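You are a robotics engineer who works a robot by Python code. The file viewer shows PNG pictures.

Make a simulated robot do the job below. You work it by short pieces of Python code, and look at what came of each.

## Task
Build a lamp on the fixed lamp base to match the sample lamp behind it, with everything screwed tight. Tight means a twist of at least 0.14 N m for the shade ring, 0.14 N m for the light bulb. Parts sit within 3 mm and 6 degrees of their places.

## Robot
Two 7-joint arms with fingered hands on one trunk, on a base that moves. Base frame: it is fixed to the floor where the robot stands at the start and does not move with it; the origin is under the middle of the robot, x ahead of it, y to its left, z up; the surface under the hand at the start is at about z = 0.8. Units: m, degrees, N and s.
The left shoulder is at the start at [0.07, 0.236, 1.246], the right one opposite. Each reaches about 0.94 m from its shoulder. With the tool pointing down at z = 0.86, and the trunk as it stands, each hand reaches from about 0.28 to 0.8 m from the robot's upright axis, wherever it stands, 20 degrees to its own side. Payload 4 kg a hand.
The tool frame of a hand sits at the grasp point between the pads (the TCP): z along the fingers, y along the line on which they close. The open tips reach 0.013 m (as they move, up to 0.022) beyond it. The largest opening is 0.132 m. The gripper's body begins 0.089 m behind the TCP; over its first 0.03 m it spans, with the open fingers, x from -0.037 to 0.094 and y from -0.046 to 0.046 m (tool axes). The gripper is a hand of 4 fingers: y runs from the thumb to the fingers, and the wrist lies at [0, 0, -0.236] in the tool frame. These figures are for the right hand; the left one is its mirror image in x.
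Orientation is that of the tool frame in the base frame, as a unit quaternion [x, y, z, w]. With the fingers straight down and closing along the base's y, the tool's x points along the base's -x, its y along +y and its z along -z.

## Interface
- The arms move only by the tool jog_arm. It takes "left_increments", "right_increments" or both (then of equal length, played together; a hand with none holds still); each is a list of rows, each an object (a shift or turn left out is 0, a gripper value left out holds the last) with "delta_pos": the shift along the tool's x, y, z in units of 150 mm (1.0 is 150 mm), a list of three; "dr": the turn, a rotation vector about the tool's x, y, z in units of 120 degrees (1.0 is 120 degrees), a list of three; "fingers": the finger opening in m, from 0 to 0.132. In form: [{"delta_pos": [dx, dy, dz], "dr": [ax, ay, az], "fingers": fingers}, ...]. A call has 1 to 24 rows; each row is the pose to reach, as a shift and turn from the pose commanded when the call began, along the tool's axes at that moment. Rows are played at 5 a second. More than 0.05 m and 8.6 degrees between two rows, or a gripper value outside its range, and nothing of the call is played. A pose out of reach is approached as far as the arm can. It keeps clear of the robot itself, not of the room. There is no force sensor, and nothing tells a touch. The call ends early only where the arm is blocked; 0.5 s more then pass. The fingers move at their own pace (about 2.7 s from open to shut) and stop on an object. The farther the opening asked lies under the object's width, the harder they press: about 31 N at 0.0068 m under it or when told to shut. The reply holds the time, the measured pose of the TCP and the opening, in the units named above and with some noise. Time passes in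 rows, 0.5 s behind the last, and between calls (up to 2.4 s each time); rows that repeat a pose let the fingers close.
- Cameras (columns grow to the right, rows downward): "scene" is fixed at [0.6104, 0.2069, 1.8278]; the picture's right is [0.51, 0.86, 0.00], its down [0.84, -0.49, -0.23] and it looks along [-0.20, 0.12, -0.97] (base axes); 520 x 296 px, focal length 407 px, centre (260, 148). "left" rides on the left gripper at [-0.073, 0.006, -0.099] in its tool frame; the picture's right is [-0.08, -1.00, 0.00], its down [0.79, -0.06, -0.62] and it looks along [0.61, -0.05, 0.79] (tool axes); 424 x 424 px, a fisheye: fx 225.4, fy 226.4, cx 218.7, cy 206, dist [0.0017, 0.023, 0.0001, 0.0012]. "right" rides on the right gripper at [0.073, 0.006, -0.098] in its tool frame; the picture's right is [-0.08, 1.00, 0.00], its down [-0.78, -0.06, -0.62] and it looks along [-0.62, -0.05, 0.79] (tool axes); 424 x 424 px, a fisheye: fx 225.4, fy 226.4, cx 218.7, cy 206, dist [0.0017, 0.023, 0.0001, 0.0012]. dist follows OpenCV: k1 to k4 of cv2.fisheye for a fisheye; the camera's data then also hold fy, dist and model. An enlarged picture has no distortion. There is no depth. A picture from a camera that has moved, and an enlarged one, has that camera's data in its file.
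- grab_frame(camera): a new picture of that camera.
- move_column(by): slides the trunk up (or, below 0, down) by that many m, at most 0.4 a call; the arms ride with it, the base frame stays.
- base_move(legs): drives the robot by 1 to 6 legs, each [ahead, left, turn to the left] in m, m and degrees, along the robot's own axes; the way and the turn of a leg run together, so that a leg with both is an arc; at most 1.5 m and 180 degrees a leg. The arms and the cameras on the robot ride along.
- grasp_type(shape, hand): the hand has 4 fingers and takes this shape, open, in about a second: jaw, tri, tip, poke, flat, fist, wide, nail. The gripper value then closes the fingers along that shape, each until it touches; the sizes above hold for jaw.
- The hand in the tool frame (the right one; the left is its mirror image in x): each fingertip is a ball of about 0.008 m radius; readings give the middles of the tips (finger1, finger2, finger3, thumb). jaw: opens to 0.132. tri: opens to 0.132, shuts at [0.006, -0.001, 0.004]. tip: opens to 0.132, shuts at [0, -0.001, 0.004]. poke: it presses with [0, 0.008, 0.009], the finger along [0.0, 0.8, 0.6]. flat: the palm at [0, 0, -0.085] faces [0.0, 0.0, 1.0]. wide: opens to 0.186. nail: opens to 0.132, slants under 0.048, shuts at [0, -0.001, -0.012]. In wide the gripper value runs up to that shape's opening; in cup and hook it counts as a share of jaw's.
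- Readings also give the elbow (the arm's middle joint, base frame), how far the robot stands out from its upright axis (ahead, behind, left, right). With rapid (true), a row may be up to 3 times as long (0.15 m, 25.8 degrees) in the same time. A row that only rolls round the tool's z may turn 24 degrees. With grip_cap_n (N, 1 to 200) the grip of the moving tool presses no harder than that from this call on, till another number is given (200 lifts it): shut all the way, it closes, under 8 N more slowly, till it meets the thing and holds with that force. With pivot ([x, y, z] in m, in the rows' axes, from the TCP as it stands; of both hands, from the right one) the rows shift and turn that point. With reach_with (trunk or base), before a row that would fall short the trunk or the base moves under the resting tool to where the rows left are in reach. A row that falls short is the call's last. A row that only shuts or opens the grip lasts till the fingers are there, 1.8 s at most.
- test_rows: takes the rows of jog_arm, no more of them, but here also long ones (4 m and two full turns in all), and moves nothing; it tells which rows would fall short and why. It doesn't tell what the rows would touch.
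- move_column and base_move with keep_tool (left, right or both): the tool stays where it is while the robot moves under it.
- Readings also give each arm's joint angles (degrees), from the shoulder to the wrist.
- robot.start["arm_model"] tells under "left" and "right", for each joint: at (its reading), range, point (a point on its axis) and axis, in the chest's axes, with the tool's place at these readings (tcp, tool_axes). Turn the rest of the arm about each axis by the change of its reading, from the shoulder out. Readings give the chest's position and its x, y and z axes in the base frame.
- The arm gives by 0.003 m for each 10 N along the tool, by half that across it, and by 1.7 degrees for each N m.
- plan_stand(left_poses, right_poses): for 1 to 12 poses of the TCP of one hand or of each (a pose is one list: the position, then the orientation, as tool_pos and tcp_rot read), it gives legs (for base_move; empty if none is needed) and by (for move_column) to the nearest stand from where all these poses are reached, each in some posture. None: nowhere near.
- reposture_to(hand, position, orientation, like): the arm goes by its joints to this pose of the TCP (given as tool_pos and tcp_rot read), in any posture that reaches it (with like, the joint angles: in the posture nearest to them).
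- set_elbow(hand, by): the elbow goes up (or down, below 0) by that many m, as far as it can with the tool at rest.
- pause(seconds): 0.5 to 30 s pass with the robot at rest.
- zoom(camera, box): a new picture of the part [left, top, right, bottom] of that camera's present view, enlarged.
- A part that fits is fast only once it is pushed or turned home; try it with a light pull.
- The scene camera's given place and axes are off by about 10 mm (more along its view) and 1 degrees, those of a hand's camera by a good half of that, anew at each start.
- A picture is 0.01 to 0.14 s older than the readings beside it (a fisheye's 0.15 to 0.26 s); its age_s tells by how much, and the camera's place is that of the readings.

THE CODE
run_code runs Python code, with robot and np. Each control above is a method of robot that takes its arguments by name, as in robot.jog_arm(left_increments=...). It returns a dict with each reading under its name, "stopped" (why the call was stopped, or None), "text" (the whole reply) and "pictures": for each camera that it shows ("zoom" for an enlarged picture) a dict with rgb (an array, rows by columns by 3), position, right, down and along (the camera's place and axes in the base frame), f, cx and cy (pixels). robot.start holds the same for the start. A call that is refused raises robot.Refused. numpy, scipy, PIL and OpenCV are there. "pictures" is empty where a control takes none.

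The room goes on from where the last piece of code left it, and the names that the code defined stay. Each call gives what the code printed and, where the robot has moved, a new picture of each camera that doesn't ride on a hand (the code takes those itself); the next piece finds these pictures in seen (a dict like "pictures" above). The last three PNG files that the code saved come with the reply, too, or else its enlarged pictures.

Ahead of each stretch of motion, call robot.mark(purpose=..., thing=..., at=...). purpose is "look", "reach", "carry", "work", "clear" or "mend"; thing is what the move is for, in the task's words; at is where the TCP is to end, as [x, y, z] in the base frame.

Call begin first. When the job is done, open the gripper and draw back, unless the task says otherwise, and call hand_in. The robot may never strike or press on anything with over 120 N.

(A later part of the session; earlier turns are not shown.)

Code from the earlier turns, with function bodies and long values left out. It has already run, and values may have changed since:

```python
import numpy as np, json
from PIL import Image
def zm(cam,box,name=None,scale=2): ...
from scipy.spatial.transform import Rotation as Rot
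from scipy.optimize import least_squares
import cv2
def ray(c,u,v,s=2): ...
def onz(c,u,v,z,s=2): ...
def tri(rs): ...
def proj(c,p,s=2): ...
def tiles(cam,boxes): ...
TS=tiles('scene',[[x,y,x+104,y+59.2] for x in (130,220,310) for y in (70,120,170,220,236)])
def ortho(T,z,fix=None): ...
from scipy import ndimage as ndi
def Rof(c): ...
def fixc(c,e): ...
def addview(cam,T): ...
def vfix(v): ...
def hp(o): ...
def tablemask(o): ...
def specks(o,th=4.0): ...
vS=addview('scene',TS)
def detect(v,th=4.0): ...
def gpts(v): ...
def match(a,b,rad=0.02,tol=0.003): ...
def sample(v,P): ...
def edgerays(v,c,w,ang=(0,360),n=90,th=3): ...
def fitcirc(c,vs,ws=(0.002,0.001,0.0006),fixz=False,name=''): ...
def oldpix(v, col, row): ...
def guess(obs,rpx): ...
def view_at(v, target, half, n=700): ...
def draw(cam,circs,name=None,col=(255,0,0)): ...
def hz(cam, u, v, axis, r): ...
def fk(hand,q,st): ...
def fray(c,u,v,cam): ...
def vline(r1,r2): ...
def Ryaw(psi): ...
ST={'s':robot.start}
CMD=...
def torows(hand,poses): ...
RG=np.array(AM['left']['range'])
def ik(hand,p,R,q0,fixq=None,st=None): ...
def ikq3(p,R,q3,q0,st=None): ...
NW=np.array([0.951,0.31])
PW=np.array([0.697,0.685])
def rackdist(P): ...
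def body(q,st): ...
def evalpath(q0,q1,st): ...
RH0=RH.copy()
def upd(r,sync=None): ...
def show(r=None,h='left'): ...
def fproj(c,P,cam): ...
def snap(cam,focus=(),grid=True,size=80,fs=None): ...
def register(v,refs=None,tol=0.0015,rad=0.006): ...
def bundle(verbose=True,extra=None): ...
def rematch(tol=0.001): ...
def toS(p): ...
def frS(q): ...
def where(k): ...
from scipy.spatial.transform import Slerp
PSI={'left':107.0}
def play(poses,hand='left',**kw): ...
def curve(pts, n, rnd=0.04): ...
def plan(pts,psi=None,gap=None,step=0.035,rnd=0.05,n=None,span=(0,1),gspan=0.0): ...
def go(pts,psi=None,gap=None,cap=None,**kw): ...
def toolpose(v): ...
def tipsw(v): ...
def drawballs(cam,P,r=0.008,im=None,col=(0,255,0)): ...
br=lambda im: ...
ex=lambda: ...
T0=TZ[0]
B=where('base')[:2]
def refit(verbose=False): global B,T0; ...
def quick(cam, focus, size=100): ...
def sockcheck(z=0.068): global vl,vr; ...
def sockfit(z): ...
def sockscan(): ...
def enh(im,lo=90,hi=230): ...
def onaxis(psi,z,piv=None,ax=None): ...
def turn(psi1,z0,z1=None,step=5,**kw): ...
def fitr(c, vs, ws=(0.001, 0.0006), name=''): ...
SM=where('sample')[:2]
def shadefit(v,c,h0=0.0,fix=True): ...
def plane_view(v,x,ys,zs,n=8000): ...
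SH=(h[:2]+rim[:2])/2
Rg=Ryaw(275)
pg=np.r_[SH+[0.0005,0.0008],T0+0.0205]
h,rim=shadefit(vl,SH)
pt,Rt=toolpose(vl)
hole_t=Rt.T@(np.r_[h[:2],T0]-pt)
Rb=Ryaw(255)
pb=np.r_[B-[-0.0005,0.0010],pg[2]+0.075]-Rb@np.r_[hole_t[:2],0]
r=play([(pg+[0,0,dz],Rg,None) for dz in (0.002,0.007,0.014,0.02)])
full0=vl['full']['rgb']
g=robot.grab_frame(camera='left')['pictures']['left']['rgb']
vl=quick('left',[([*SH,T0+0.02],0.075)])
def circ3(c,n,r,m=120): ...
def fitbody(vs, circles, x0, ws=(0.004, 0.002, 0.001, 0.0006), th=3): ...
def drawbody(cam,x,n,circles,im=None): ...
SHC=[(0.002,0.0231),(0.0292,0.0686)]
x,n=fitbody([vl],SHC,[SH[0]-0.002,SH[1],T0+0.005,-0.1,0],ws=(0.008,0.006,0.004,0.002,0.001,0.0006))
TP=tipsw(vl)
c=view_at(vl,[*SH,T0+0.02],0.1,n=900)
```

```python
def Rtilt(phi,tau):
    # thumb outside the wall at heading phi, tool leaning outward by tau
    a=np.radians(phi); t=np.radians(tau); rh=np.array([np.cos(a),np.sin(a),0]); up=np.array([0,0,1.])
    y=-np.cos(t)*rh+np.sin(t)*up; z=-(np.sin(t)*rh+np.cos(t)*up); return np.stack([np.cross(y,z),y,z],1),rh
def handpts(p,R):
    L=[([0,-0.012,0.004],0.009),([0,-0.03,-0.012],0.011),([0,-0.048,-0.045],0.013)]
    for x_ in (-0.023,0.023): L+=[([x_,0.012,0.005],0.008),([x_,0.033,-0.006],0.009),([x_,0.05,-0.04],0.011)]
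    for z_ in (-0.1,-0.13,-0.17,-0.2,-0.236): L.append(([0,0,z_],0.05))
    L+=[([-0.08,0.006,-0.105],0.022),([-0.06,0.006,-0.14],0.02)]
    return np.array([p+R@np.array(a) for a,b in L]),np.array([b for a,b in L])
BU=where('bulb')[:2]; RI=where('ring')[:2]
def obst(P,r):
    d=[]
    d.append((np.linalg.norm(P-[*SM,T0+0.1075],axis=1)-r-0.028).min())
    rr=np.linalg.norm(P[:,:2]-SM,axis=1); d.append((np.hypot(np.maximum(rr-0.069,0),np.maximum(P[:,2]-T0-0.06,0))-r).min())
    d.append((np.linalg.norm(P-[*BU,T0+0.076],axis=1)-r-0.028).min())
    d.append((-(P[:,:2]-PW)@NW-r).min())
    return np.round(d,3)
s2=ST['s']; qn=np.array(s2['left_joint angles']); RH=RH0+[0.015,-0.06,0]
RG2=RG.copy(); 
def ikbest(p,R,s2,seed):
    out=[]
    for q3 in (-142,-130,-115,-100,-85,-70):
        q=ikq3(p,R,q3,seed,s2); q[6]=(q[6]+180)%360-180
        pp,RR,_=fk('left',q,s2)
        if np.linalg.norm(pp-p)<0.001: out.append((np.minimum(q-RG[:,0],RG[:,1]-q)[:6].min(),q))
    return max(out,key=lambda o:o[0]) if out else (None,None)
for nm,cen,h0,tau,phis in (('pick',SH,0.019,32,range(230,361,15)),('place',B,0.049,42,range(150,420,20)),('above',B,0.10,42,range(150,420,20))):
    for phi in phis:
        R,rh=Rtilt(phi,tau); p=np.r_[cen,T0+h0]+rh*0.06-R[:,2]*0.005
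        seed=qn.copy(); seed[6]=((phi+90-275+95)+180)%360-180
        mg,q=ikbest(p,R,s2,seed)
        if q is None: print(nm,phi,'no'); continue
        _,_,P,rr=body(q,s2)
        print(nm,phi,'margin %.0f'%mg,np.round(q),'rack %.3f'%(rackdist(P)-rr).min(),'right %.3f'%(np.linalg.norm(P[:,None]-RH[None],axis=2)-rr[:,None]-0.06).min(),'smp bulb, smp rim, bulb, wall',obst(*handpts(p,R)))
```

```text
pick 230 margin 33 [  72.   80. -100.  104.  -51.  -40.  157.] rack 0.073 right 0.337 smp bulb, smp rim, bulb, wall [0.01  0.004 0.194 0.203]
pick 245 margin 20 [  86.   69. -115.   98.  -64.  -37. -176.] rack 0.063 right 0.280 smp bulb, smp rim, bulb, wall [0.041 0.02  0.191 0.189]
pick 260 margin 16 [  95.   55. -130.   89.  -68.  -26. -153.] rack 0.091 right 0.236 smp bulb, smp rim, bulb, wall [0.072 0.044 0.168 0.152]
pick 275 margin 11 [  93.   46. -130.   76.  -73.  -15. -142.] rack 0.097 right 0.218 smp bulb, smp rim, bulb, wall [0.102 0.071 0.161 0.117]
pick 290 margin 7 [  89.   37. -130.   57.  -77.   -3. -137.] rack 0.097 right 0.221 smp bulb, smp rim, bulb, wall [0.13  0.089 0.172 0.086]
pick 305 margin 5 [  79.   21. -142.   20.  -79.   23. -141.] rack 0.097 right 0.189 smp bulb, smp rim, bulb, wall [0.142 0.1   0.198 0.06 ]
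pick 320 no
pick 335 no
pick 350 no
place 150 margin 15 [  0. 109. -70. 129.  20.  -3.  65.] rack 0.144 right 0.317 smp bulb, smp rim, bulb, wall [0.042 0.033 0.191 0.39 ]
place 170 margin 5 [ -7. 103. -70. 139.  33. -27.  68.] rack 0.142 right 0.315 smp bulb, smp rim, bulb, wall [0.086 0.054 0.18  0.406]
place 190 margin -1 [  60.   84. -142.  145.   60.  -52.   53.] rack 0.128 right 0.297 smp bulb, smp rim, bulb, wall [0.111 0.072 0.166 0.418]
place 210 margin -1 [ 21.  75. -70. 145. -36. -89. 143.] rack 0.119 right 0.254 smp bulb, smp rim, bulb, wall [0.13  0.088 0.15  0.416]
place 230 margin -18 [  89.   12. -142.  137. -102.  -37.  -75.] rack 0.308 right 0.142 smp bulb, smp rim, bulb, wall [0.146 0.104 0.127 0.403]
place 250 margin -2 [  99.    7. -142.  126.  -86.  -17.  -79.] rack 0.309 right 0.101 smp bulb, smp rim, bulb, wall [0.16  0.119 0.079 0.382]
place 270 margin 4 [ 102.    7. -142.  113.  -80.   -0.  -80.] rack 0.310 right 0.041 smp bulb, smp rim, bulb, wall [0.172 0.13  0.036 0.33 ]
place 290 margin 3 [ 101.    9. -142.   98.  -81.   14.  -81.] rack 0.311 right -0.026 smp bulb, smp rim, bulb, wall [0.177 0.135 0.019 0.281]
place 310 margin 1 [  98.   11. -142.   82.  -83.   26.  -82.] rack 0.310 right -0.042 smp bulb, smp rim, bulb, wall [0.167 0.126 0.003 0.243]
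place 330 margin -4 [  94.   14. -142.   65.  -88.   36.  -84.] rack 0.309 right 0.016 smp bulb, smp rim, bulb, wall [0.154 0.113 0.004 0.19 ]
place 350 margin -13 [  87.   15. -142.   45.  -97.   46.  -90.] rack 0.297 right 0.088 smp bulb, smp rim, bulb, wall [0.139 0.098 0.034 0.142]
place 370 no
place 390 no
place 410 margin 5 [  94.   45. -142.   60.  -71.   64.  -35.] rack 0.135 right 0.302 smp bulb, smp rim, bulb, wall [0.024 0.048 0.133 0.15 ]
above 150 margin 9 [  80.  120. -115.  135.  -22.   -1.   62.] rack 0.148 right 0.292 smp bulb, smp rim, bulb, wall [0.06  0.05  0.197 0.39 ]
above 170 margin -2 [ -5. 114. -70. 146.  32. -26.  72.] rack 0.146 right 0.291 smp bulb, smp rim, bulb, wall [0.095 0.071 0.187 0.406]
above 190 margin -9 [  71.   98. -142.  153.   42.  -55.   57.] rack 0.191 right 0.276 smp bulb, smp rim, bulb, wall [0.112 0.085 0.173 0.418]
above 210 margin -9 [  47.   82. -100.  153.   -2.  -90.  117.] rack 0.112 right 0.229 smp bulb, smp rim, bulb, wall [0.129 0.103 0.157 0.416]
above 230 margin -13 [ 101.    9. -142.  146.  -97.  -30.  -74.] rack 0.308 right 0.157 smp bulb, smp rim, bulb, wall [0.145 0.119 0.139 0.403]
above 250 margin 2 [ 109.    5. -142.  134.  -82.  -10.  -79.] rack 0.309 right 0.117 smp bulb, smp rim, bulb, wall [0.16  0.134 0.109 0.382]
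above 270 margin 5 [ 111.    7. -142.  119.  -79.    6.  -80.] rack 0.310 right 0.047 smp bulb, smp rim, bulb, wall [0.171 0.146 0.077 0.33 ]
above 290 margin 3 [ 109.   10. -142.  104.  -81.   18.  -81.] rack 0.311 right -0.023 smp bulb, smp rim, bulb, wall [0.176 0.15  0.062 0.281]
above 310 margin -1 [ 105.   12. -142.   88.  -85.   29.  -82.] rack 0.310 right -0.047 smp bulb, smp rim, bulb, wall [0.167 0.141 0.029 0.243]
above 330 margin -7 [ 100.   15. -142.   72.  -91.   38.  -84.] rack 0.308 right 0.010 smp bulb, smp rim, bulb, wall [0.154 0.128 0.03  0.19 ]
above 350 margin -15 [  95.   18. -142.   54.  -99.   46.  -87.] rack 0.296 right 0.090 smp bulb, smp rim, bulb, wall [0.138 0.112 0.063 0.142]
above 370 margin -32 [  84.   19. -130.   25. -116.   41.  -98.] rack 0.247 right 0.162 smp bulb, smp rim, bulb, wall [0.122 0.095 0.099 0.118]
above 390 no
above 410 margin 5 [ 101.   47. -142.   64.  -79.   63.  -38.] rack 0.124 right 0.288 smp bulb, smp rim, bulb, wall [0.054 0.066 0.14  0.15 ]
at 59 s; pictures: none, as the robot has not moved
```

```python
for dz in (0,0.06,0.12,0.18):
    s3=dict(s2); s3['chest position']=np.array(s2['chest position'])+[0,0,dz]; RH=RH0+[0.015,-0.06,dz]
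    print('trunk',dz)
    for nm,cen,h0,tau,phis in (('pick',SH,0.019,34,(260,275)),('mid',[0.5,0.40],0.11,44,(265,)),('above',B,0.10,45,(235,250,265,280)),('place',B,0.049,45,(235,250,265,280))):
        for phi in phis:
            R,rh=Rtilt(phi,tau); p=np.r_[cen,T0+h0]+rh*0.06-R[:,2]*0.005
            seed=np.array([95,30,-130,100,-75,-10,-110.])
            mg,q=ikbest(p,R,s3,seed)
            if q is None: print(nm,phi,'no'); continue
            _,_,P,rr=body(q,s3)
            print('  ',nm,phi,'margin %.0f'%mg,np.round(q),'rack %.3f'%(rackdist(P)-rr).min(),'right %.3f'%(np.linalg.norm(P[:,None]-RH[None],axis=2)-rr[:,None]-0.06).min(),obst(*handpts(p,R)))
```

```text
trunk 0
   pick 260 margin 15 [  94.   54. -130.   89.  -69.  -27. -152.] rack 0.095 right 0.228 [0.072 0.043 0.161 0.154]
   pick 275 margin 10 [  92.   45. -130.   75.  -74.  -16. -141.] rack 0.099 right 0.210 [0.103 0.071 0.154 0.118]
   mid 265 margin -2 [ 109.   24. -142.  108.  -86.   -9. -105.] rack 0.243 right 0.027 [0.114 0.093 0.08  0.232]
   above 235 margin -11 [ 101.    4. -142.  142.  -95.  -23.  -71.] rack 0.310 right 0.140 [0.15  0.124 0.134 0.4  ]
   above 250 margin -0 [ 107.    3. -142.  132.  -84.   -9.  -76.] rack 0.312 right 0.115 [0.161 0.135 0.108 0.385]
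   above 265 margin 3 [ 109.    4. -142.  122.  -81.    3.  -78.] rack 0.313 right 0.066 [0.17  0.144 0.081 0.344]
   above 280 margin 2 [ 108.    6. -142.  110.  -82.   13.  -80.] rack 0.314 right 0.006 [0.177 0.15  0.064 0.305]
   place 235 margin -17 [  90.    7. -142.  133. -101.  -31.  -72.] rack 0.310 right 0.125 [0.151 0.11  0.117 0.4  ]
   place 250 margin -5 [  97.    5. -142.  125.  -89.  -16.  -77.] rack 0.312 right 0.096 [0.162 0.12  0.08  0.385]
   place 265 margin 0 [  99.    5. -142.  115.  -84.   -3.  -79.] rack 0.313 right 0.055 [0.171 0.129 0.045 0.344]
   place 280 margin 1 [ 100.    6. -142.  103.  -83.    8.  -80.] rack 0.314 right 0.005 [0.177 0.136 0.019 0.305]
trunk 0.06
   pick 260 margin 18 [  78.   54. -115.   81.  -66.  -34. -158.] rack 0.098 right 0.246 [0.072 0.043 0.161 0.154]
   pick 275 margin 16 [  84.   41. -130.   67.  -68.  -16. -142.] rack 0.099 right 0.220 [0.103 0.071 0.154 0.118]
   mid 265 margin 1 [ 100.   23. -142.  102.  -83.  -14. -105.] rack 0.243 right 0.027 [0.114 0.093 0.08  0.232]
   above 235 margin -17 [  88.    8. -142.  132. -101.  -32.  -73.] rack 0.310 right 0.124 [0.15  0.124 0.134 0.4  ]
   above 250 margin -5 [  95.    5. -142.  123.  -89.  -17.  -77.] rack 0.312 right 0.094 [0.161 0.135 0.108 0.385]
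   above 265 margin 0 [  98.    5. -142.  113.  -84.   -4.  -79.] rack 0.313 right 0.054 [0.17  0.144 0.081 0.344]
   above 280 margin 1 [  98.    6. -142.  102.  -83.    7.  -81.] rack 0.314 right 0.007 [0.177 0.15  0.064 0.305]
   place 235 margin -18 [  79.   10. -142.  122. -102.  -39.  -76.] rack 0.310 right 0.128 [0.151 0.11  0.117 0.4  ]
   place 250 margin -7 [  86.    6. -142.  115.  -91.  -23.  -80.] rack 0.312 right 0.092 [0.162 0.12  0.08  0.385]
   place 265 margin -1 [  89.    5. -142.  105.  -85.   -9.  -81.] rack 0.313 right 0.057 [0.171 0.129 0.045 0.344]
   place 280 margin 1 [  90.    5. -142.   94.  -83.    3.  -83.] rack 0.314 right 0.018 [0.177 0.136 0.019 0.305]
trunk 0.12
   pick 260 margin 26 [  70.   49. -115.   72.  -58.  -33. -162.] rack 0.099 right 0.264 [0.072 0.043 0.161 0.154]
   pick 275 margin 18 [  70.   39. -115.   54.  -66.  -23. -151.] rack 0.099 right 0.244 [0.103 0.071 0.154 0.118]
   mid 265 margin 4 [  91.   21. -142.   93.  -80.  -17. -106.] rack 0.243 right 0.050 [0.114 0.093 0.08  0.232]
   above 235 margin -18 [  78.   10. -142.  120. -102.  -40.  -77.] rack 0.310 right 0.130 [0.15  0.124 0.134 0.4  ]
   above 250 margin -7 [  84.    6. -142.  113.  -91.  -24.  -80.] rack 0.312 right 0.094 [0.161 0.135 0.108 0.385]
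   above 265 margin -1 [  88.    5. -142.  104.  -85.  -10.  -82.] rack 0.313 right 0.057 [0.17  0.144 0.081 0.344]
   above 280 margin 1 [  89.    5. -142.   93.  -83.    2.  -83.] rack 0.314 right 0.021 [0.177 0.15  0.064 0.305]
   place 235 margin -15 [  71.   11. -142.  110.  -99.  -46.  -83.] rack 0.310 right 0.143 [0.151 0.11  0.117 0.4  ]
   place 250 margin -5 [  77.    7. -142.  103.  -89.  -29.  -85.] rack 0.312 right 0.102 [0.162 0.12  0.08  0.385]
   place 265 margin -0 [  80.    5. -142.   94.  -84.  -15.  -85.] rack 0.313 right 0.071 [0.171 0.129 0.045 0.344]
   place 280 margin 2 [  81.    4. -142.   83.  -82.   -2.  -86.] rack 0.314 right 0.042 [0.177 0.136 0.019 0.305]
trunk 0.18
   pick 260 margin 35 [ 40.  47. -70.  60. -49. -51. 167.] rack 0.099 right 0.320 [0.072 0.043 0.161 0.154]
   pick 275 margin 28 [ 47.  36. -70.  39. -56. -48. 177.] rack 0.099 right 0.289 [0.103 0.071 0.154 0.118]
   mid 265 margin 5 [  82.   18. -142.   83.  -76.  -20. -109.] rack 0.243 right 0.085 [0.114 0.093 0.08  0.232]
   above 235 margin -14 [  70.   11. -142.  108.  -98.  -47.  -84.] rack 0.310 right 0.145 [0.15  0.124 0.134 0.4  ]
   above 250 margin -5 [  75.    7. -142.  101.  -89.  -30.  -86.] rack 0.312 right 0.105 [0.161 0.135 0.108 0.385]
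   above 265 margin 0 [  78.    5. -142.   92.  -84.  -15.  -86.] rack 0.313 right 0.074 [0.17  0.144 0.081 0.344]
   above 280 margin 2 [  79.    4. -142.   81.  -82.   -2.  -87.] rack 0.314 right 0.046 [0.177 0.15  0.064 0.305]
   place 235 margin 16 [ 18.  41. -70. 103. -57. -99. 179.] rack 0.184 right 0.258 [0.151 0.11  0.117 0.4  ]
   place 250 margin -1 [  68.    6. -142.   90.  -85.  -34.  -92.] rack 0.312 right 0.124 [0.162 0.12  0.08  0.385]
   place 265 margin 2 [  71.    3. -142.   81.  -82.  -19.  -91.] rack 0.313 right 0.094 [0.171 0.129 0.045 0.344]
   place 280 margin 4 [  71.    2. -142.   69.  -80.   -5.  -92.] rack 0.314 right 0.074 [0.177 0.136 0.019 0.305]
at 59 s; pictures: none, as the robot has not moved
```

```python
def scan(p,R,s3,q3s=(-142,-130,-115,-100,-85,-70,-55,-40,-25,-10),seed=np.array([95,30,-140,100,-75,-10,-110.])):
    out=[]; q=seed.copy()
    for q3 in q3s:
        q=ikq3(p,R,q3,q,s3); pp,RR,_=fk('left',q,s3)
        if np.linalg.norm(pp-p)<0.001:
            qq=q.copy(); qq[6]=(qq[6]+180)%360-180; out.append((np.minimum(qq-RG[:,0],RG[:,1]-qq)[:6].min(),qq))
        else: q=seed.copy()
    return out
for sh in ([0,0,0],[0,0,0.1],[-0.05,-0.08,0],[-0.08,-0.05,0],[-0.06,-0.12,0],[-0.06,-0.12,0.06]):
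    s3=dict(s2); s3['chest position']=np.array(s2['chest position'])+sh; RH=RH0+[0.015,-0.06,0]+sh
    print('shift',sh)
    for phi in (200,220,240,255,270):
        R,rh=Rtilt(phi,45); p=np.r_[B,T0+0.07]+rh*0.06-R[:,2]*0.005
        o=scan(p,R,s3); mg,q=max(o,key=lambda a:a[0]); _,_,P,rr=body(q,s3)
        print('  ',phi,[int(a[0]) for a in o],np.round(q),'rack %.3f'%(rackdist(P)-rr).min(),'right %.3f'%(np.linalg.norm(P[:,None]-RH[None],axis=2)-rr[:,None]-0.06).min(),'elbow',np.round(fk('left',q,s3)[2][3],2))
```

```text
shift [0, 0, 0]
   200 [-4, -4, -4, -4, -4, -4, -6, -14, -25, -43] [  27.   72.  -70.  149.  -85.  -88. -177.] rack 0.108 right 0.269 elbow [0.16 0.5  1.15]
   220 [-41, -58, -76, -92, -106, -121, -138, -158, -183, -214] [  80.   14. -142.  144. -126.  -43.  -59.] rack 0.308 right 0.159 elbow [0.42 0.24 1.18]
   240 [-9, -27, -45, -62, -80, -98, -119, -143, -170, -202] [  97.    5. -142.  134.  -94.  -23.  -74.] rack 0.310 right 0.123 elbow [0.43 0.19 1.28]
   255 [-1, -17, -34, -50, -66, -84, -106, -130, -156, -183] [ 102.    4. -142.  125.  -85.   -9.  -77.] rack 0.312 right 0.090 elbow [0.43 0.18 1.31]
   270 [1, -12, -28, -42, -57, -73, -94, -117, -141, -163] [ 104.    5. -142.  114.  -82.    3.  -79.] rack 0.313 right 0.042 elbow [0.43 0.19 1.32]
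shift [0, 0, 0.1]
   200 [5, -3, -15, -23, -31, -38, -45, -52, -61, -72] [  72.   45. -142.  130.  -75.  -93. -145.] rack 0.133 right 0.270 elbow [0.33 0.41 1.26]
   220 [-39, -59, -93, -125, -144, -159, -172, -187, -204, -224] [  67.   17. -142.  122. -123.  -59.  -68.] rack 0.290 right 0.185 elbow [0.39 0.26 1.21]
   240 [-13, -27, -44, -64, -90, -119, -143, -163, -183, -204] [  79.    9. -142.  116.  -97.  -36.  -79.] rack 0.310 right 0.117 elbow [0.42 0.21 1.27]
   255 [-4, -17, -31, -47, -65, -93, -123, -147, -168, -187] [  84.    6. -142.  108.  -88.  -20.  -82.] rack 0.312 right 0.083 elbow [0.43 0.19 1.3 ]
   270 [0, -11, -24, -37, -51, -71, -103, -132, -153, -170] [  87.    5. -142.   98.  -84.   -7.  -83.] rack 0.313 right 0.048 elbow [0.43 0.19 1.32]
shift [-0.05, -0.08, 0]
   200 [-63, -68, -72, -76, -80, -83, -87, -92, -98, -107] [  79.   55. -142.  135. -147.  -95.  -80.] rack 0.175 right 0.267 elbow [0.24 0.37 1.2 ]
   220 [-17, -27, -40, -52, -68, -91, -119, -143, -164, -187] [  94.   42. -142.  137. -101.  -62. -108.] rack 0.224 right 0.184 elbow [0.31 0.31 1.26]
   240 [-9, -21, -34, -47, -60, -76, -97, -121, -147, -172] [  99.   28. -142.  128.  -94.  -37.  -97.] rack 0.300 right 0.116 elbow [0.35 0.24 1.29]
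   255 [-4, -15, -28, -41, -54, -69, -90, -115, -140, -163] [ 102.   22. -142.  118.  -88.  -21.  -96.] rack 0.312 right 0.063 elbow [0.36 0.21 1.31]
   270 [-1, -12, -25, -36, -48, -63, -82, -107, -132, -153] [ 102.   19. -142.  106.  -86.   -7.  -96.] rack 0.313 right 0.015 elbow [0.37 0.19 1.31]
shift [-0.08, -0.05, 0]
   200 [-80, -82, -84, -86, -88, -90, -93, -96, -99, -104] [  77.   47. -142.  133. -164.  -90.  -57.] rack 0.177 right 0.249 elbow [0.25 0.37 1.18]
   220 [-10, -21, -34, -47, -62, -83, -113, -140, -163, -186] [  97.   34. -142.  133.  -95.  -55. -111.] rack 0.233 right 0.149 elbow [0.31 0.31 1.27]
   240 [-4, -17, -30, -44, -58, -76, -100, -127, -152, -176] [ 101.   21. -142.  123.  -89.  -31. -101.] rack 0.306 right 0.082 elbow [0.34 0.23 1.3 ]
   255 [-1, -13, -26, -39, -52, -70, -93, -120, -145, -166] [ 102.   16. -142.  112.  -85.  -15.  -99.] rack 0.312 right 0.028 elbow [0.34 0.2  1.31]
   270 [0, -11, -23, -35, -47, -62, -84, -112, -136, -156] [ 102.   13. -142.   99.  -84.   -2.  -98.] rack 0.313 right -0.022 elbow [0.35 0.19 1.31]
shift [-0.06, -0.12, 0]
   200 [-74, -78, -82, -85, -88, -90, -94, -98, -104, -112] [  79.   62. -142.  128. -159. -107.  -72.] rack 0.203 right 0.291 elbow [0.2  0.35 1.21]
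   220 [5, 6, 3, 1, 0, -1, -3, -4, -5, 0] [  92.   69. -130.  134.  -77.  -69. -158.] rack 0.197 right 0.234 elbow [0.17 0.37 1.25]
   240 [-7, -17, -28, -38, -49, -63, -82, -111, -139, -165] [ 100.   38. -142.  126.  -91.  -43. -109.] rack 0.284 right 0.129 elbow [0.31 0.25 1.29]
   255 [-3, -14, -25, -36, -48, -61, -81, -107, -134, -158] [ 102.   30. -142.  116.  -88.  -26. -104.] rack 0.312 right 0.078 elbow [0.33 0.21 1.3 ]
   270 [-2, -12, -23, -33, -44, -57, -76, -102, -129, -151] [ 102.   26. -142.  104.  -86.  -11. -102.] rack 0.313 right 0.038 elbow [0.35 0.19 1.31]
shift [-0.06, -0.12, 0.06]
   200 [-67, -70, -74, -77, -79, -82, -85, -89, -94, -100] [  71.   55. -142.  116. -151. -111.  -71.] rack 0.219 right 0.312 elbow [0.22 0.33 1.23]
   220 [5, 15, 15, 15, 15, 15, 16, 16, 17, 17] [-25.  54. -25. 127.  50. -69.  45.] rack 0.308 right 0.301 elbow [-0.04  0.33  1.12]
   240 [-2, -11, -20, -30, -42, -61, -109, -144, -165, -184] [  91.   36. -142.  117.  -86.  -48. -111.] rack 0.295 right 0.139 elbow [0.32 0.24 1.3 ]
   255 [0, -9, -20, -30, -42, -58, -86, -126, -151, -170] [  93.   28. -142.  108.  -85.  -31. -105.] rack 0.312 right 0.090 elbow [0.34 0.2  1.31]
   270 [1, -8, -18, -27, -38, -51, -74, -114, -142, -160] [  93.   24. -142.   96.  -83.  -15. -103.] rack 0.313 right 0.054 elbow [0.35 0.18 1.32]
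at 59 s; pictures: none, as the robot has not moved
```

```python
def Rpin(phi,tau):
    # fingers outside the wall at heading phi, thumb inside
    R,rh=Rtilt(phi,tau); return R@np.diag([-1.,-1,1]),rh
def pinpose(cen,h0,phi,tau,s=0.014,back=0.0):
    R,rh=Rpin(phi,tau); sl=s-back
    P=np.r_[cen,T0+h0]+rh*(0.0678-0.673*sl)+[0,0,0.0289-0.740*sl]
    return P-R@np.array([0,-0.001,0.0045]),R
def plan3(way,step=0.033,astep=8.0,rnd=0.05,n=None,start=None):
    # way: list of (pos,R or None); position on a rounded polyline, orientation slerped along it
    p0,Rs=start or CMD['left']; pts=[p0]+[np.array(w[0]) for w in way]
    d=np.r_[0,np.cumsum([np.linalg.norm(b-a) for a,b in zip(pts,pts[1:])])]; d/=d[-1]
    ks=[(0,Rs)]+[(d[i+1],w[1]) for i,w in enumerate(way) if w[1] is not None]
    sl=Slerp([k[0] for k in ks],Rot.from_matrix([k[1] for k in ks]))
    for n_ in ([n] if n else range(2,120)):
        P,u,L=curve(pts,n_,rnd); Rr=sl(np.clip(u,0,1)); allR=Rot.concatenate([Rot.from_matrix(Rs),Rr])
        if n or (np.linalg.norm(np.diff(np.vstack([p0,P]),axis=0),axis=1).max()<=step and np.degrees((allR[:-1].inv()*allR[1:]).magnitude()).max()<=astep): break
    return [(P[i],Rr[i].as_matrix(),None) for i in range(len(P))]
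p0=CMD['left'][0]
pre=pinpose(SH,0,285,25,back=0.04); pin=pinpose(SH,0,285,25)
seq=[(p0+[0,0,0.04],Rg),pre,pin,pinpose(SH,0.02,285,40),pinpose(SH+[0,-0.03],0.07,285,38),pinpose([0.52,0.40],0.10,280,34),pinpose(B,0.10,272,38)]
for tau in (38,40,42,45):
    for phi in (265,275):
        t=robot.test_rows(left_increments=torows('left',seq+[pinpose(B,0.075,phi,tau),pinpose(B,0.032,phi,tau)])); print(tau,phi,t['text'].split('\n')[0])
for p,R in seq+[pinpose(B,0.032,272,42)]:
    Pp,rr=handpts(p,R); print(np.round(p,3),obst(Pp,rr),'low %.4f'%(Pp[:,2]-rr-T0).min())
```

```text
38 265 every row is in reach
38 275 every row is in reach
40 265 every row is in reach
40 275 every row is in reach
42 265 every row is in reach
42 275 every row is in reach
45 265 every row is in reach
45 275 every row is in reach
[0.538 0.556 0.883] [0.111 0.091 0.268 0.126] low 0.0675
[0.561 0.47  0.854] [0.096 0.089 0.179 0.149] low 0.0342
[0.554 0.496 0.825] [0.075 0.056 0.19  0.147] low 0.0046
[0.554 0.495 0.844] [0.089 0.068 0.149 0.149] low 0.0157
[0.554 0.465 0.894] [0.114 0.089 0.162 0.158] low 0.0669
[0.531 0.339 0.924] [0.155 0.127 0.075 0.223] low 0.0992
[0.417 0.238 0.924] [0.179 0.154 0.086 0.372] low 0.0969
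[0.417 0.237 0.856] [0.178 0.137 0.07  0.373] low 0.0266
at 59 s; pictures: scene
```

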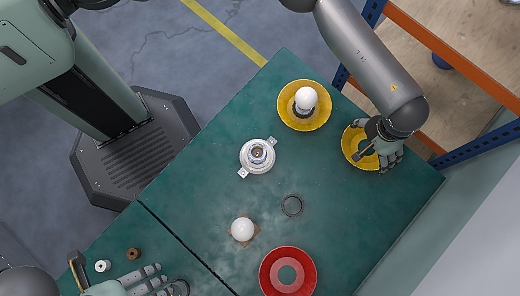

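```python
robot.mark(purpose='mend',thing='yellow shade',at=[float(x) for x in pin[0]])
p0=CMD['left'][0].copy()
r=play([(p0,Rg,0.16),(p0+[0,0,0.008],Rg,None),(p0+[0,0,0.022],Rg,None),(p0+[0,0,0.038],Rg,None)]); show(r)
vl=quick('left',[([*SH,T0+0.02],0.075)])
x,n=fitbody([vl],SHC,[SH[0]-0.002,SH[1],T0,0,0],ws=(0.008,0.006,0.004,0.002,0.001,0.0006))
Image.fromarray(drawbody(view_at(vl,[*SH,T0+0.02],0.1),x,n,SHC)).save('b.png')
```

```text
t 60.9 stop None pos [0.5383, 0.5548, 0.8797] yaw -84.9 z [ 0.    -0.003 -1.   ] gap 0.1617
   q [98.3, 62.2, -121.3, 59.2, -70.9, 15.4, 93.5] elbow [0.2728, 0.4729, 1.2739] chest [0.0201, -0.0576, 1.2645] 
   tips [[-0.0231, 0.0874, -0.0043], [0.0002, 0.0876, -0.0038], [0.0229, 0.0881, -0.0037], [-0.0007, -0.0902, -0.0057]]
left matches 9 own [ 1.3 -0.3  0.1] [0.03 0.09 0.08] tool [0.5368 0.5557 0.8793]
origin [0.5321 0.5557 0.8091] h 0.0067 tilt deg [0.1  0.05] n [120, 120] med 0.10
at 61 s; pictures: scene, b.png
```

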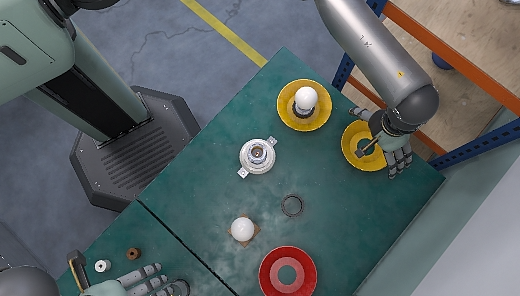

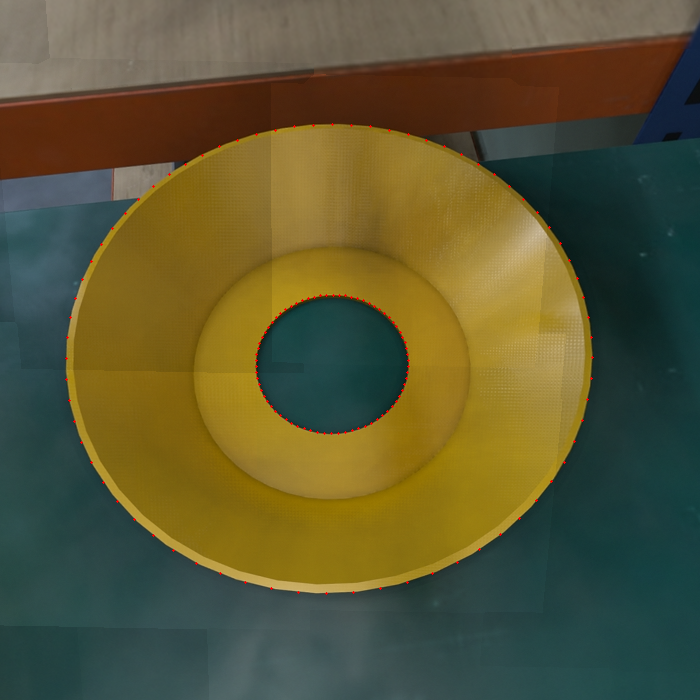

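```python
SH=np.array([0.5322,0.5553])
pre=pinpose(SH,0,285,25,back=0.035)
poses=plan3([(pre[0]+[0,0.01,0.03],pre[1]),pre],astep=8.2,rnd=0.03)
poses=[(p,R,0.016) for p,R,_ in poses]+[(pre[0],pre[1],None)]
print(len(poses),'lowest',min((lambda a:(a[0][:,2]-a[1]-T0).min())(handpts(p,R)) for p,R,_ in poses),np.min([obst(*handpts(p,R)) for p,R,_ in poses],0))
r=play(poses,grip_cap_n=20); show(r); PSI['left']=195
vl=quick('left',[([*SH,T0+0.02],0.075)])
h,rim=shadefit(vl,SH); print(tipsw(vl)-[*h[:2],T0])
Image.fromarray(vl['full']['rgb']).resize((848,848),Image.LANCZOS).save('a.png')
```

```text
22 lowest 0.030492808703852625 [0.088 0.081 0.181 0.125]
t 65.5 stop None pos [0.5551, 0.4725, 0.8491] yaw -165.0 z [-0.111  0.407 -0.907] gap 0.017
   q [98.1, 44.4, -132.8, 73.0, -73.1, -2.1, 44.2] elbow [0.3515, 0.4042, 1.2822] chest [0.0186, -0.0566, 1.2673] 
   tips [[-0.0225, 0.0164, 0.0046], [0.0002, 0.0159, 0.0044], [0.0229, 0.0161, 0.0042], [0.0001, -0.0169, 0.0029]]
left matches 109 own [ 0.3  1.8 -1.3] [ 0.2  -0.38 -0.05] tool [0.5547 0.473  0.8513]
hole [0.5325 0.553  0.8044 0.0228] dia 0.0456 h 0.0020 n [90] med 0.02
rim [0.5324 0.5532 0.8316 0.0674] dia 0.1349 h 0.0292 n [80] med 0.13
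[[ 0.0038 -0.0983  0.038 ]
 [ 0.0257 -0.0921  0.0383]
 [ 0.0477 -0.0866  0.0383]
 [ 0.0181 -0.0639  0.0533]]
at 65 s; pictures: scene, a.png
```

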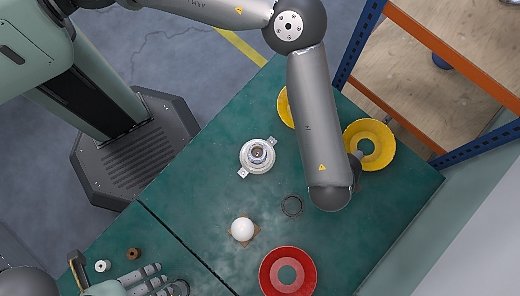

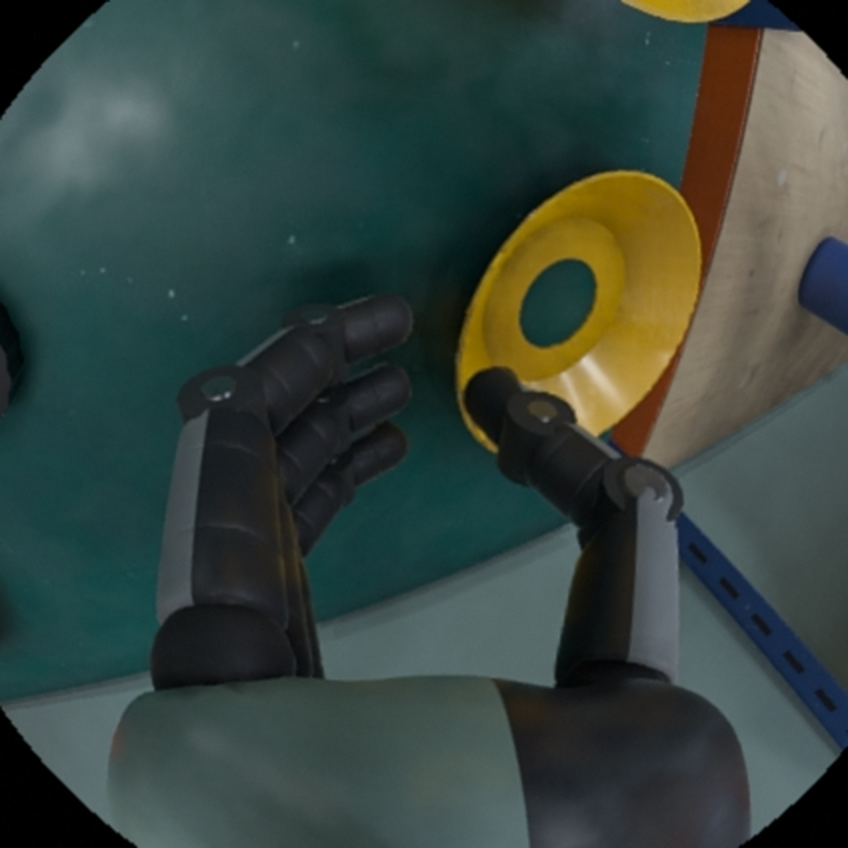

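```python
vs=dict(vS); vs['T']=[zm('scene',[314,114,420,176])]
h,rim=shadefit(vs,SH); SH=(h[:2]+rim[:2])/2
x,n=fitbody([vl],SHC,[*SH,T0,0,0])
print('shade by scene',SH,'cmd',CMD['left'][0],'read',ST['s']['left_tool_pos'])
o=ortho(vl['T'],T0,vfix(vl)); o0=ortho(TS,T0,vfix(vS))
a=np.clip(128+25*hp(o),0,255); b=np.clip(128+25*hp(o0),0,255)
Image.fromarray(np.dstack([a,b,b]).astype(np.uint8)[::-1,::-1][100:800,:750]).save('a.png')
TP=tipsw(vl); c=view_at(vl,TP[[1,3]].mean(0),0.05); c['rgb']=br(c['rgb']); Image.fromarray(drawballs(c,TP)).save('b.png')
```

```text
hole [0.5329 0.5545 0.8044 0.0231] dia 0.0463 h 0.0020 n [78] med 0.09
rim [0.5329 0.5547 0.8316 0.0685] dia 0.1370 h 0.0292 n [71] med 0.07
origin [0.5329 0.5545 0.8011] h -0.0013 tilt deg [0.36 0.48] n [120, 92] med 0.09
shade by scene [0.5329 0.5546] cmd [0.5541 0.4734 0.8505] read [0.5551, 0.4725, 0.8491]
at 65 s; pictures: a.png, b.png
```

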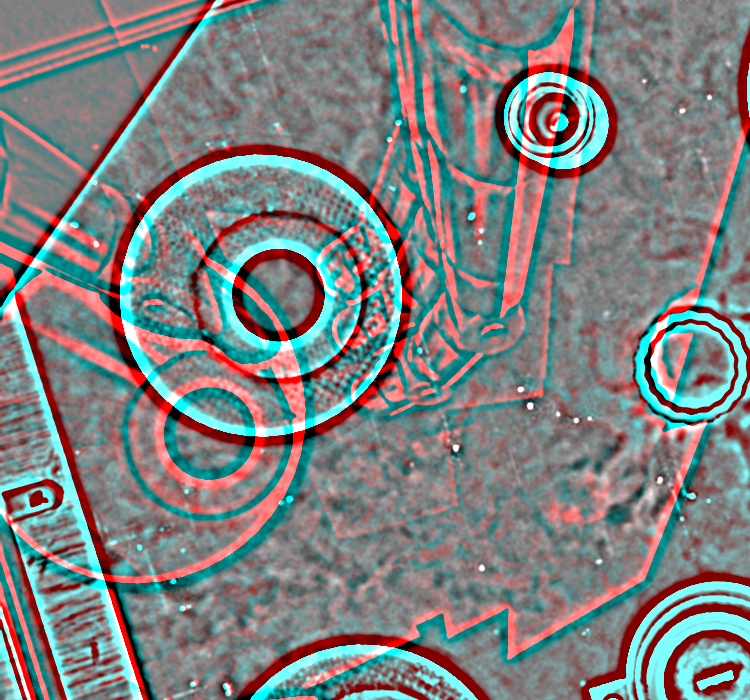

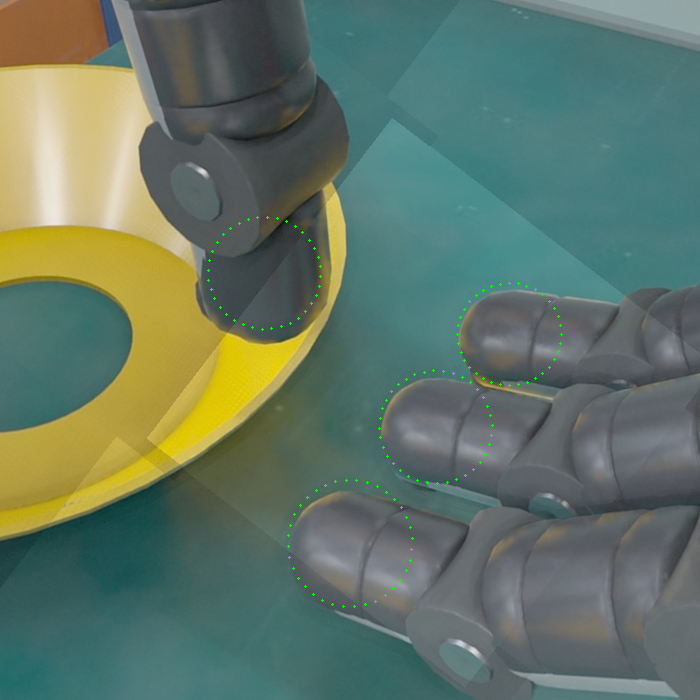

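```python
pin=pinpose(SH,0.0005,285,25)
robot.mark(purpose='reach',thing='yellow shade',at=[float(x) for x in pin[0]])
poses=[(*pinpose(SH,0.0005,285,25,back=b),None) for b in (0.028,0.018,0.009,0.003,0)]+[(*pin,0.0)]
r=play(poses,grip_cap_n=20); show(r)
vl=quick('left',[([*SH,T0+0.02],0.075)])
x,n=fitbody([vl],SHC,[*SH,T0,0,0],ws=(0.006,0.004,0.002,0.001,0.0006)); TP=tipsw(vl); print(TP-[*SH,T0])
c=view_at(vl,[*SH,T0+0.02],0.1,n=900); c['rgb']=br(c['rgb'])
Image.fromarray(drawballs(c,TP,im=drawbody(c,x,n,SHC))).save('b.png')
```

```text
t 68.0 stop None pos [0.5486, 0.4976, 0.8234] yaw -165.0 z [-0.111  0.407 -0.907] gap 0.0
   q [95.7, 45.6, -133.0, 69.9, -70.6, -2.5, 41.1] elbow [0.3466, 0.4064, 1.2637] chest [0.021, -0.0578, 1.2593] 
   tips [[-0.0227, 0.0041, 0.0055], [-0.0002, 0.0067, 0.0049], [0.0229, 0.0041, 0.0048], [-0.0002, -0.008, 0.0032]]
left matches 74 own [ 0.7  0.7 -0.6] [ 0.11 -0.41 -0.16] tool [0.5502 0.4962 0.8251]
origin [0.5331 0.5543 0.8005] h -0.0019 tilt deg [0.32 0.47] n [120, 96] med 0.10
[[-0.0043 -0.0657  0.016 ]
 [ 0.0181 -0.0624  0.0154]
 [ 0.0399 -0.0542  0.0165]
 [ 0.0149 -0.0502  0.0231]]
at 68 s; pictures: scene, b.png
```

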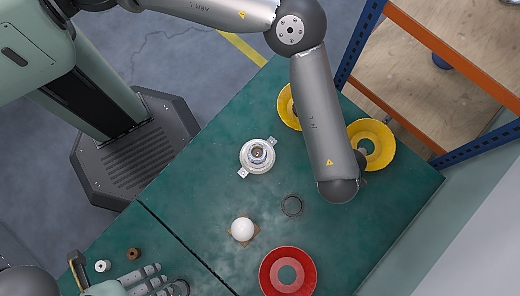

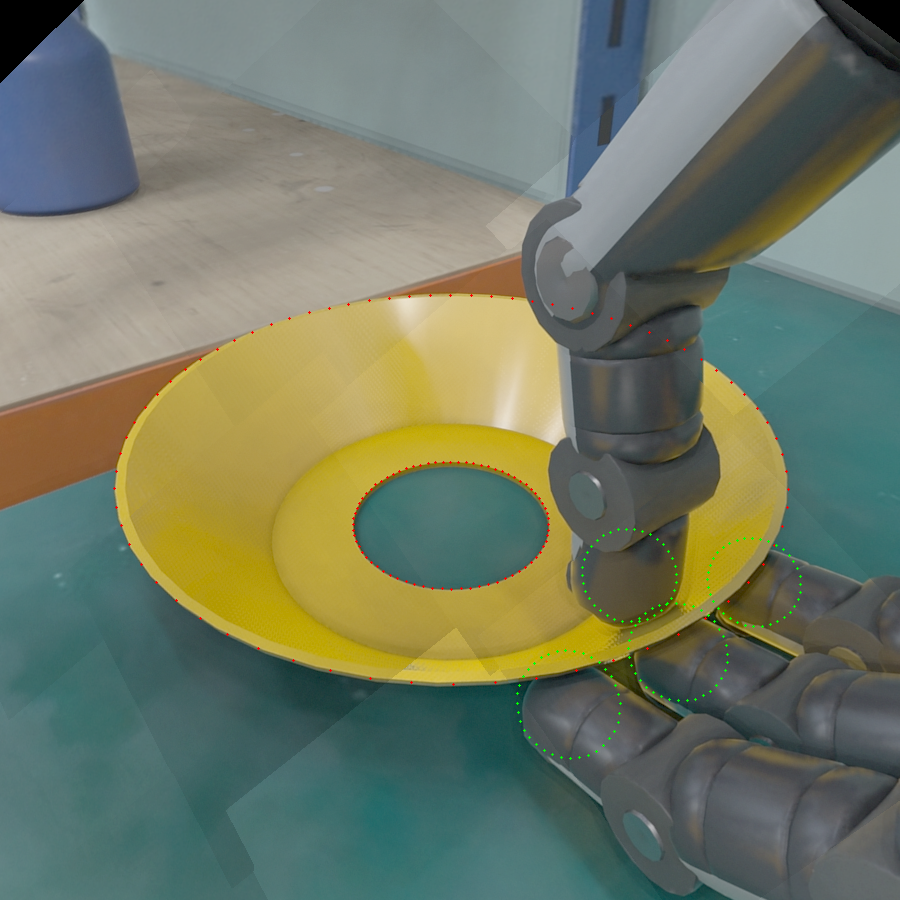

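```python
robot.mark(purpose='carry',thing='yellow shade',at=[float(x) for x in pinpose(B,0.031,272,38)[0]])
w=pinpose(SH+[0,-0.006],0.032,285,34)
poses=plan3([w],n=5)+[(*w,None)]
r=play(poses); show(r)
vl=quick('left',[([*SH,T0+0.05],0.075)])
x,n=fitbody([vl],SHC,[*(SH+[0,-0.006]),T0+0.028,-0.02,0.08],ws=(0.012,0.008,0.006,0.004,0.002,0.001,0.0006)); TP=tipsw(vl)
c=view_at(vl,[*SH,T0+0.045],0.1,n=900); c['rgb']=br(c['rgb'])
Image.fromarray(drawballs(c,TP,im=drawbody(c,x,n,SHC))).save('b.png')
```

```text
t 69.5 stop None pos [0.5483, 0.4888, 0.8568] yaw -165.0 z [-0.148  0.54  -0.829] gap 0.0
   q [97.2, 40.5, -134.1, 71.2, -78.8, -6.3, 46.6] elbow [0.364, 0.3821, 1.2746] chest [0.021, -0.0577, 1.2593] 
   tips [[-0.0238, 0.0033, 0.0044], [0.0005, 0.0057, 0.0039], [0.0234, 0.0028, 0.0036], [-0.0002, -0.0084, 0.0019]]
left matches 112 own [1.5 0.5 1. ] [-0.05 -0.27 -0.4 ] tool [0.5494 0.4896 0.8568]
origin [0.5338 0.5451 0.8274] h 0.0250 tilt deg [-1.46  6.37] n [117, 106] med 0.10
at 70 s; pictures: scene, b.png
```

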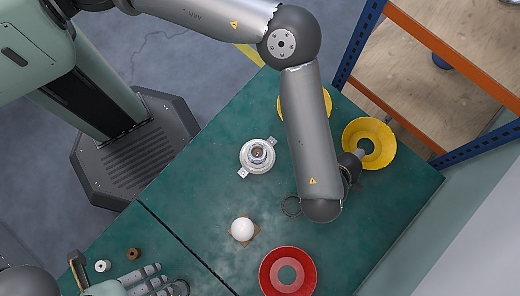

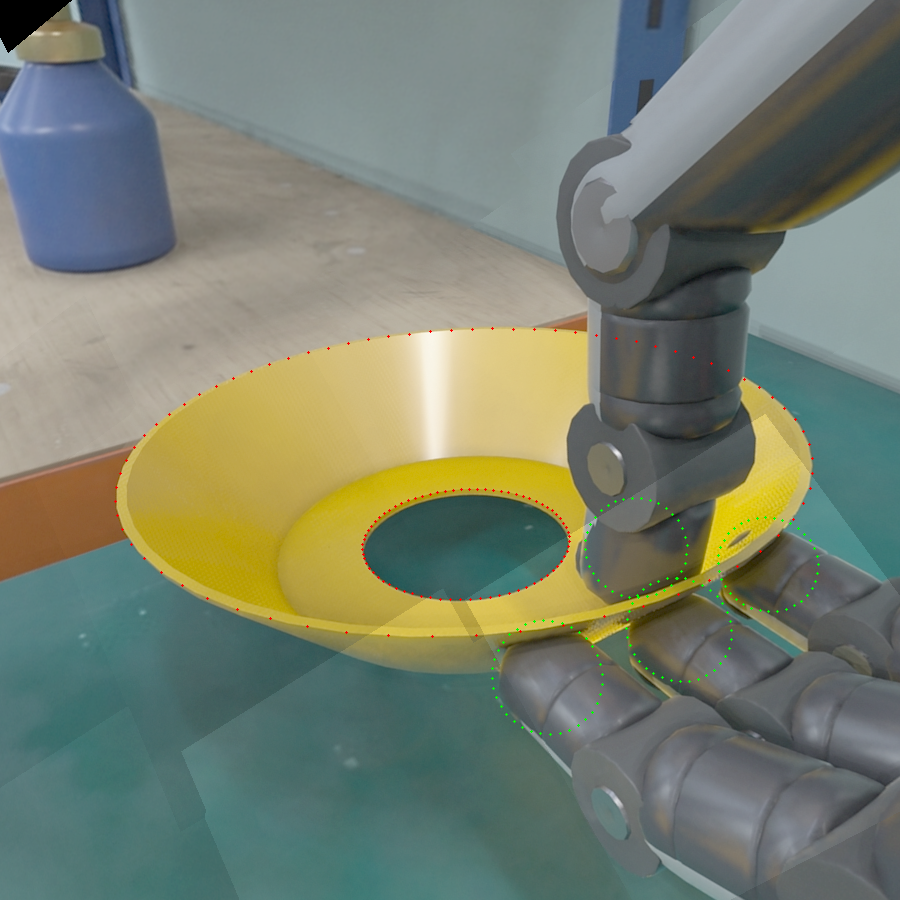

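```python
def inhand(v,x,n):
    pt,Rt=toolpose(v); return Rt.T@(x[:3]-pt),Rt.T@n
o_t,n_t=inhand(vl,x,n); print(o_t,n_t)
def heldpose(c,phi,tau=None,lean=0.0):
    R,_=Rpin(phi,40.5); nw=R@n_t; ax=np.cross(nw,[0,0,1.]); R=Rot.from_rotvec(ax/np.linalg.norm(ax)*np.arcsin(np.linalg.norm(ax))).as_matrix()@R
    R=R@Rot.from_euler('x',lean,degrees=True).as_matrix()
    return np.array(c)-R@o_t,R
print('lean sign check',np.degrees(np.arccos(-heldpose([0,0,0],270,lean=5)[1][2,2])))
sg=-1 if np.degrees(np.arccos(-heldpose([0,0,0],270,lean=5)[1][2,2]))>41 else 1
way=[heldpose([0.535,0.48,T0+0.09],283,lean=6*sg),heldpose([0.515,0.37,T0+0.105],278,lean=5*sg),heldpose([*B,T0+0.10],272,lean=1*sg),heldpose([*B,T0+0.075],272)]
poses=plan3(way,step=0.028,rnd=0.05); poses+=[poses[-1]]
cen=np.array([p+R@o_t for p,R,_ in poses])
print(len(poses),'centre to sample',np.linalg.norm(cen[:,:2]-SM,axis=1).min(),np.min([obst(*handpts(p,R)) for p,R,_ in poses],0))
t=robot.test_rows(left_increments=torows('left',poses[:24]))['text']; print(t)
if t.startswith('every'):
    r=play(poses); show(r); PSI['left']=182
    vl=quick('left',[([*B,T0+0.075],0.035),([*B,T0+0.09],0.075)]); vr=quick('right',[([*B,T0+0.075],0.04),([*B,T0+0.09],0.08)])
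    x,n=fitbody([vl],SHC,[*B,T0+0.075,0,0],ws=(0.006,0.004,0.002,0.001,0.0006)); print('off',(x[:2]-B)*1000)
    top=[*B,T0+0.0655,0.02125]
    c=view_at(vl,[*B,T0+0.08],0.08,n=900); Image.fromarray(drawbody(c,x,n,SHC,im=draw(c,[top],col=(0,255,0)))).save('b.png')
    vs=dict(vS); vs['T']=[zm('scene',[204,120,310,182])]
    c=view_at(vs,[*B,T0+0.08],0.08); Image.fromarray(drawbody(c,x,n,SHC,im=draw(c,[top],col=(0,255,0)))).save('c.png')
```

```text
[-0.0007 -0.0317  0.0564] [ 0.0027 -0.6444 -0.7647]
lean sign check 45.121865506471295
19 centre to sample 0.15939149539672562 [0.087 0.082 0.046 0.156]
every row is in reach
left fingertips at the last pose, as now bent (base frame): [[0.395, 0.239, 0.894], [0.418, 0.237, 0.893], [0.441, 0.24, 0.895], [0.418, 0.246, 0.904]]
t 73.8 stop None pos [0.4195, 0.2394, 0.8991] yaw -177.9 z [-0.023  0.646 -0.763] gap 0.0
   q [112.4, 7.0, -144.3, 119.1, -74.8, 6.6, 100.2] elbow [0.4156, 0.1982, 1.3739] chest [0.0201, -0.0589, 1.2626] 
   tips [[-0.023, 0.003, 0.0036], [0.0005, 0.0057, 0.0039], [0.0234, 0.0028, 0.0036], [-0.0002, -0.0084, 0.0019]]
left matches 309 own [4.4 1.5 1.4] [ 0.1  -0.2  -0.14] tool [0.4208 0.2409 0.9012]
right matches 445 own [ 0.7  0.9 -0. ] [ 0.03 -0.05 -0.04] tool [ 0.5758 -0.0519  1.0985]
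origin [0.4179 0.3006 0.8769] h 0.0745 tilt deg [0.43 1.12] n [120, 92] med 0.11
off [2.7545 1.1721]
at 74 s; pictures: scene, b.png, c.png
```

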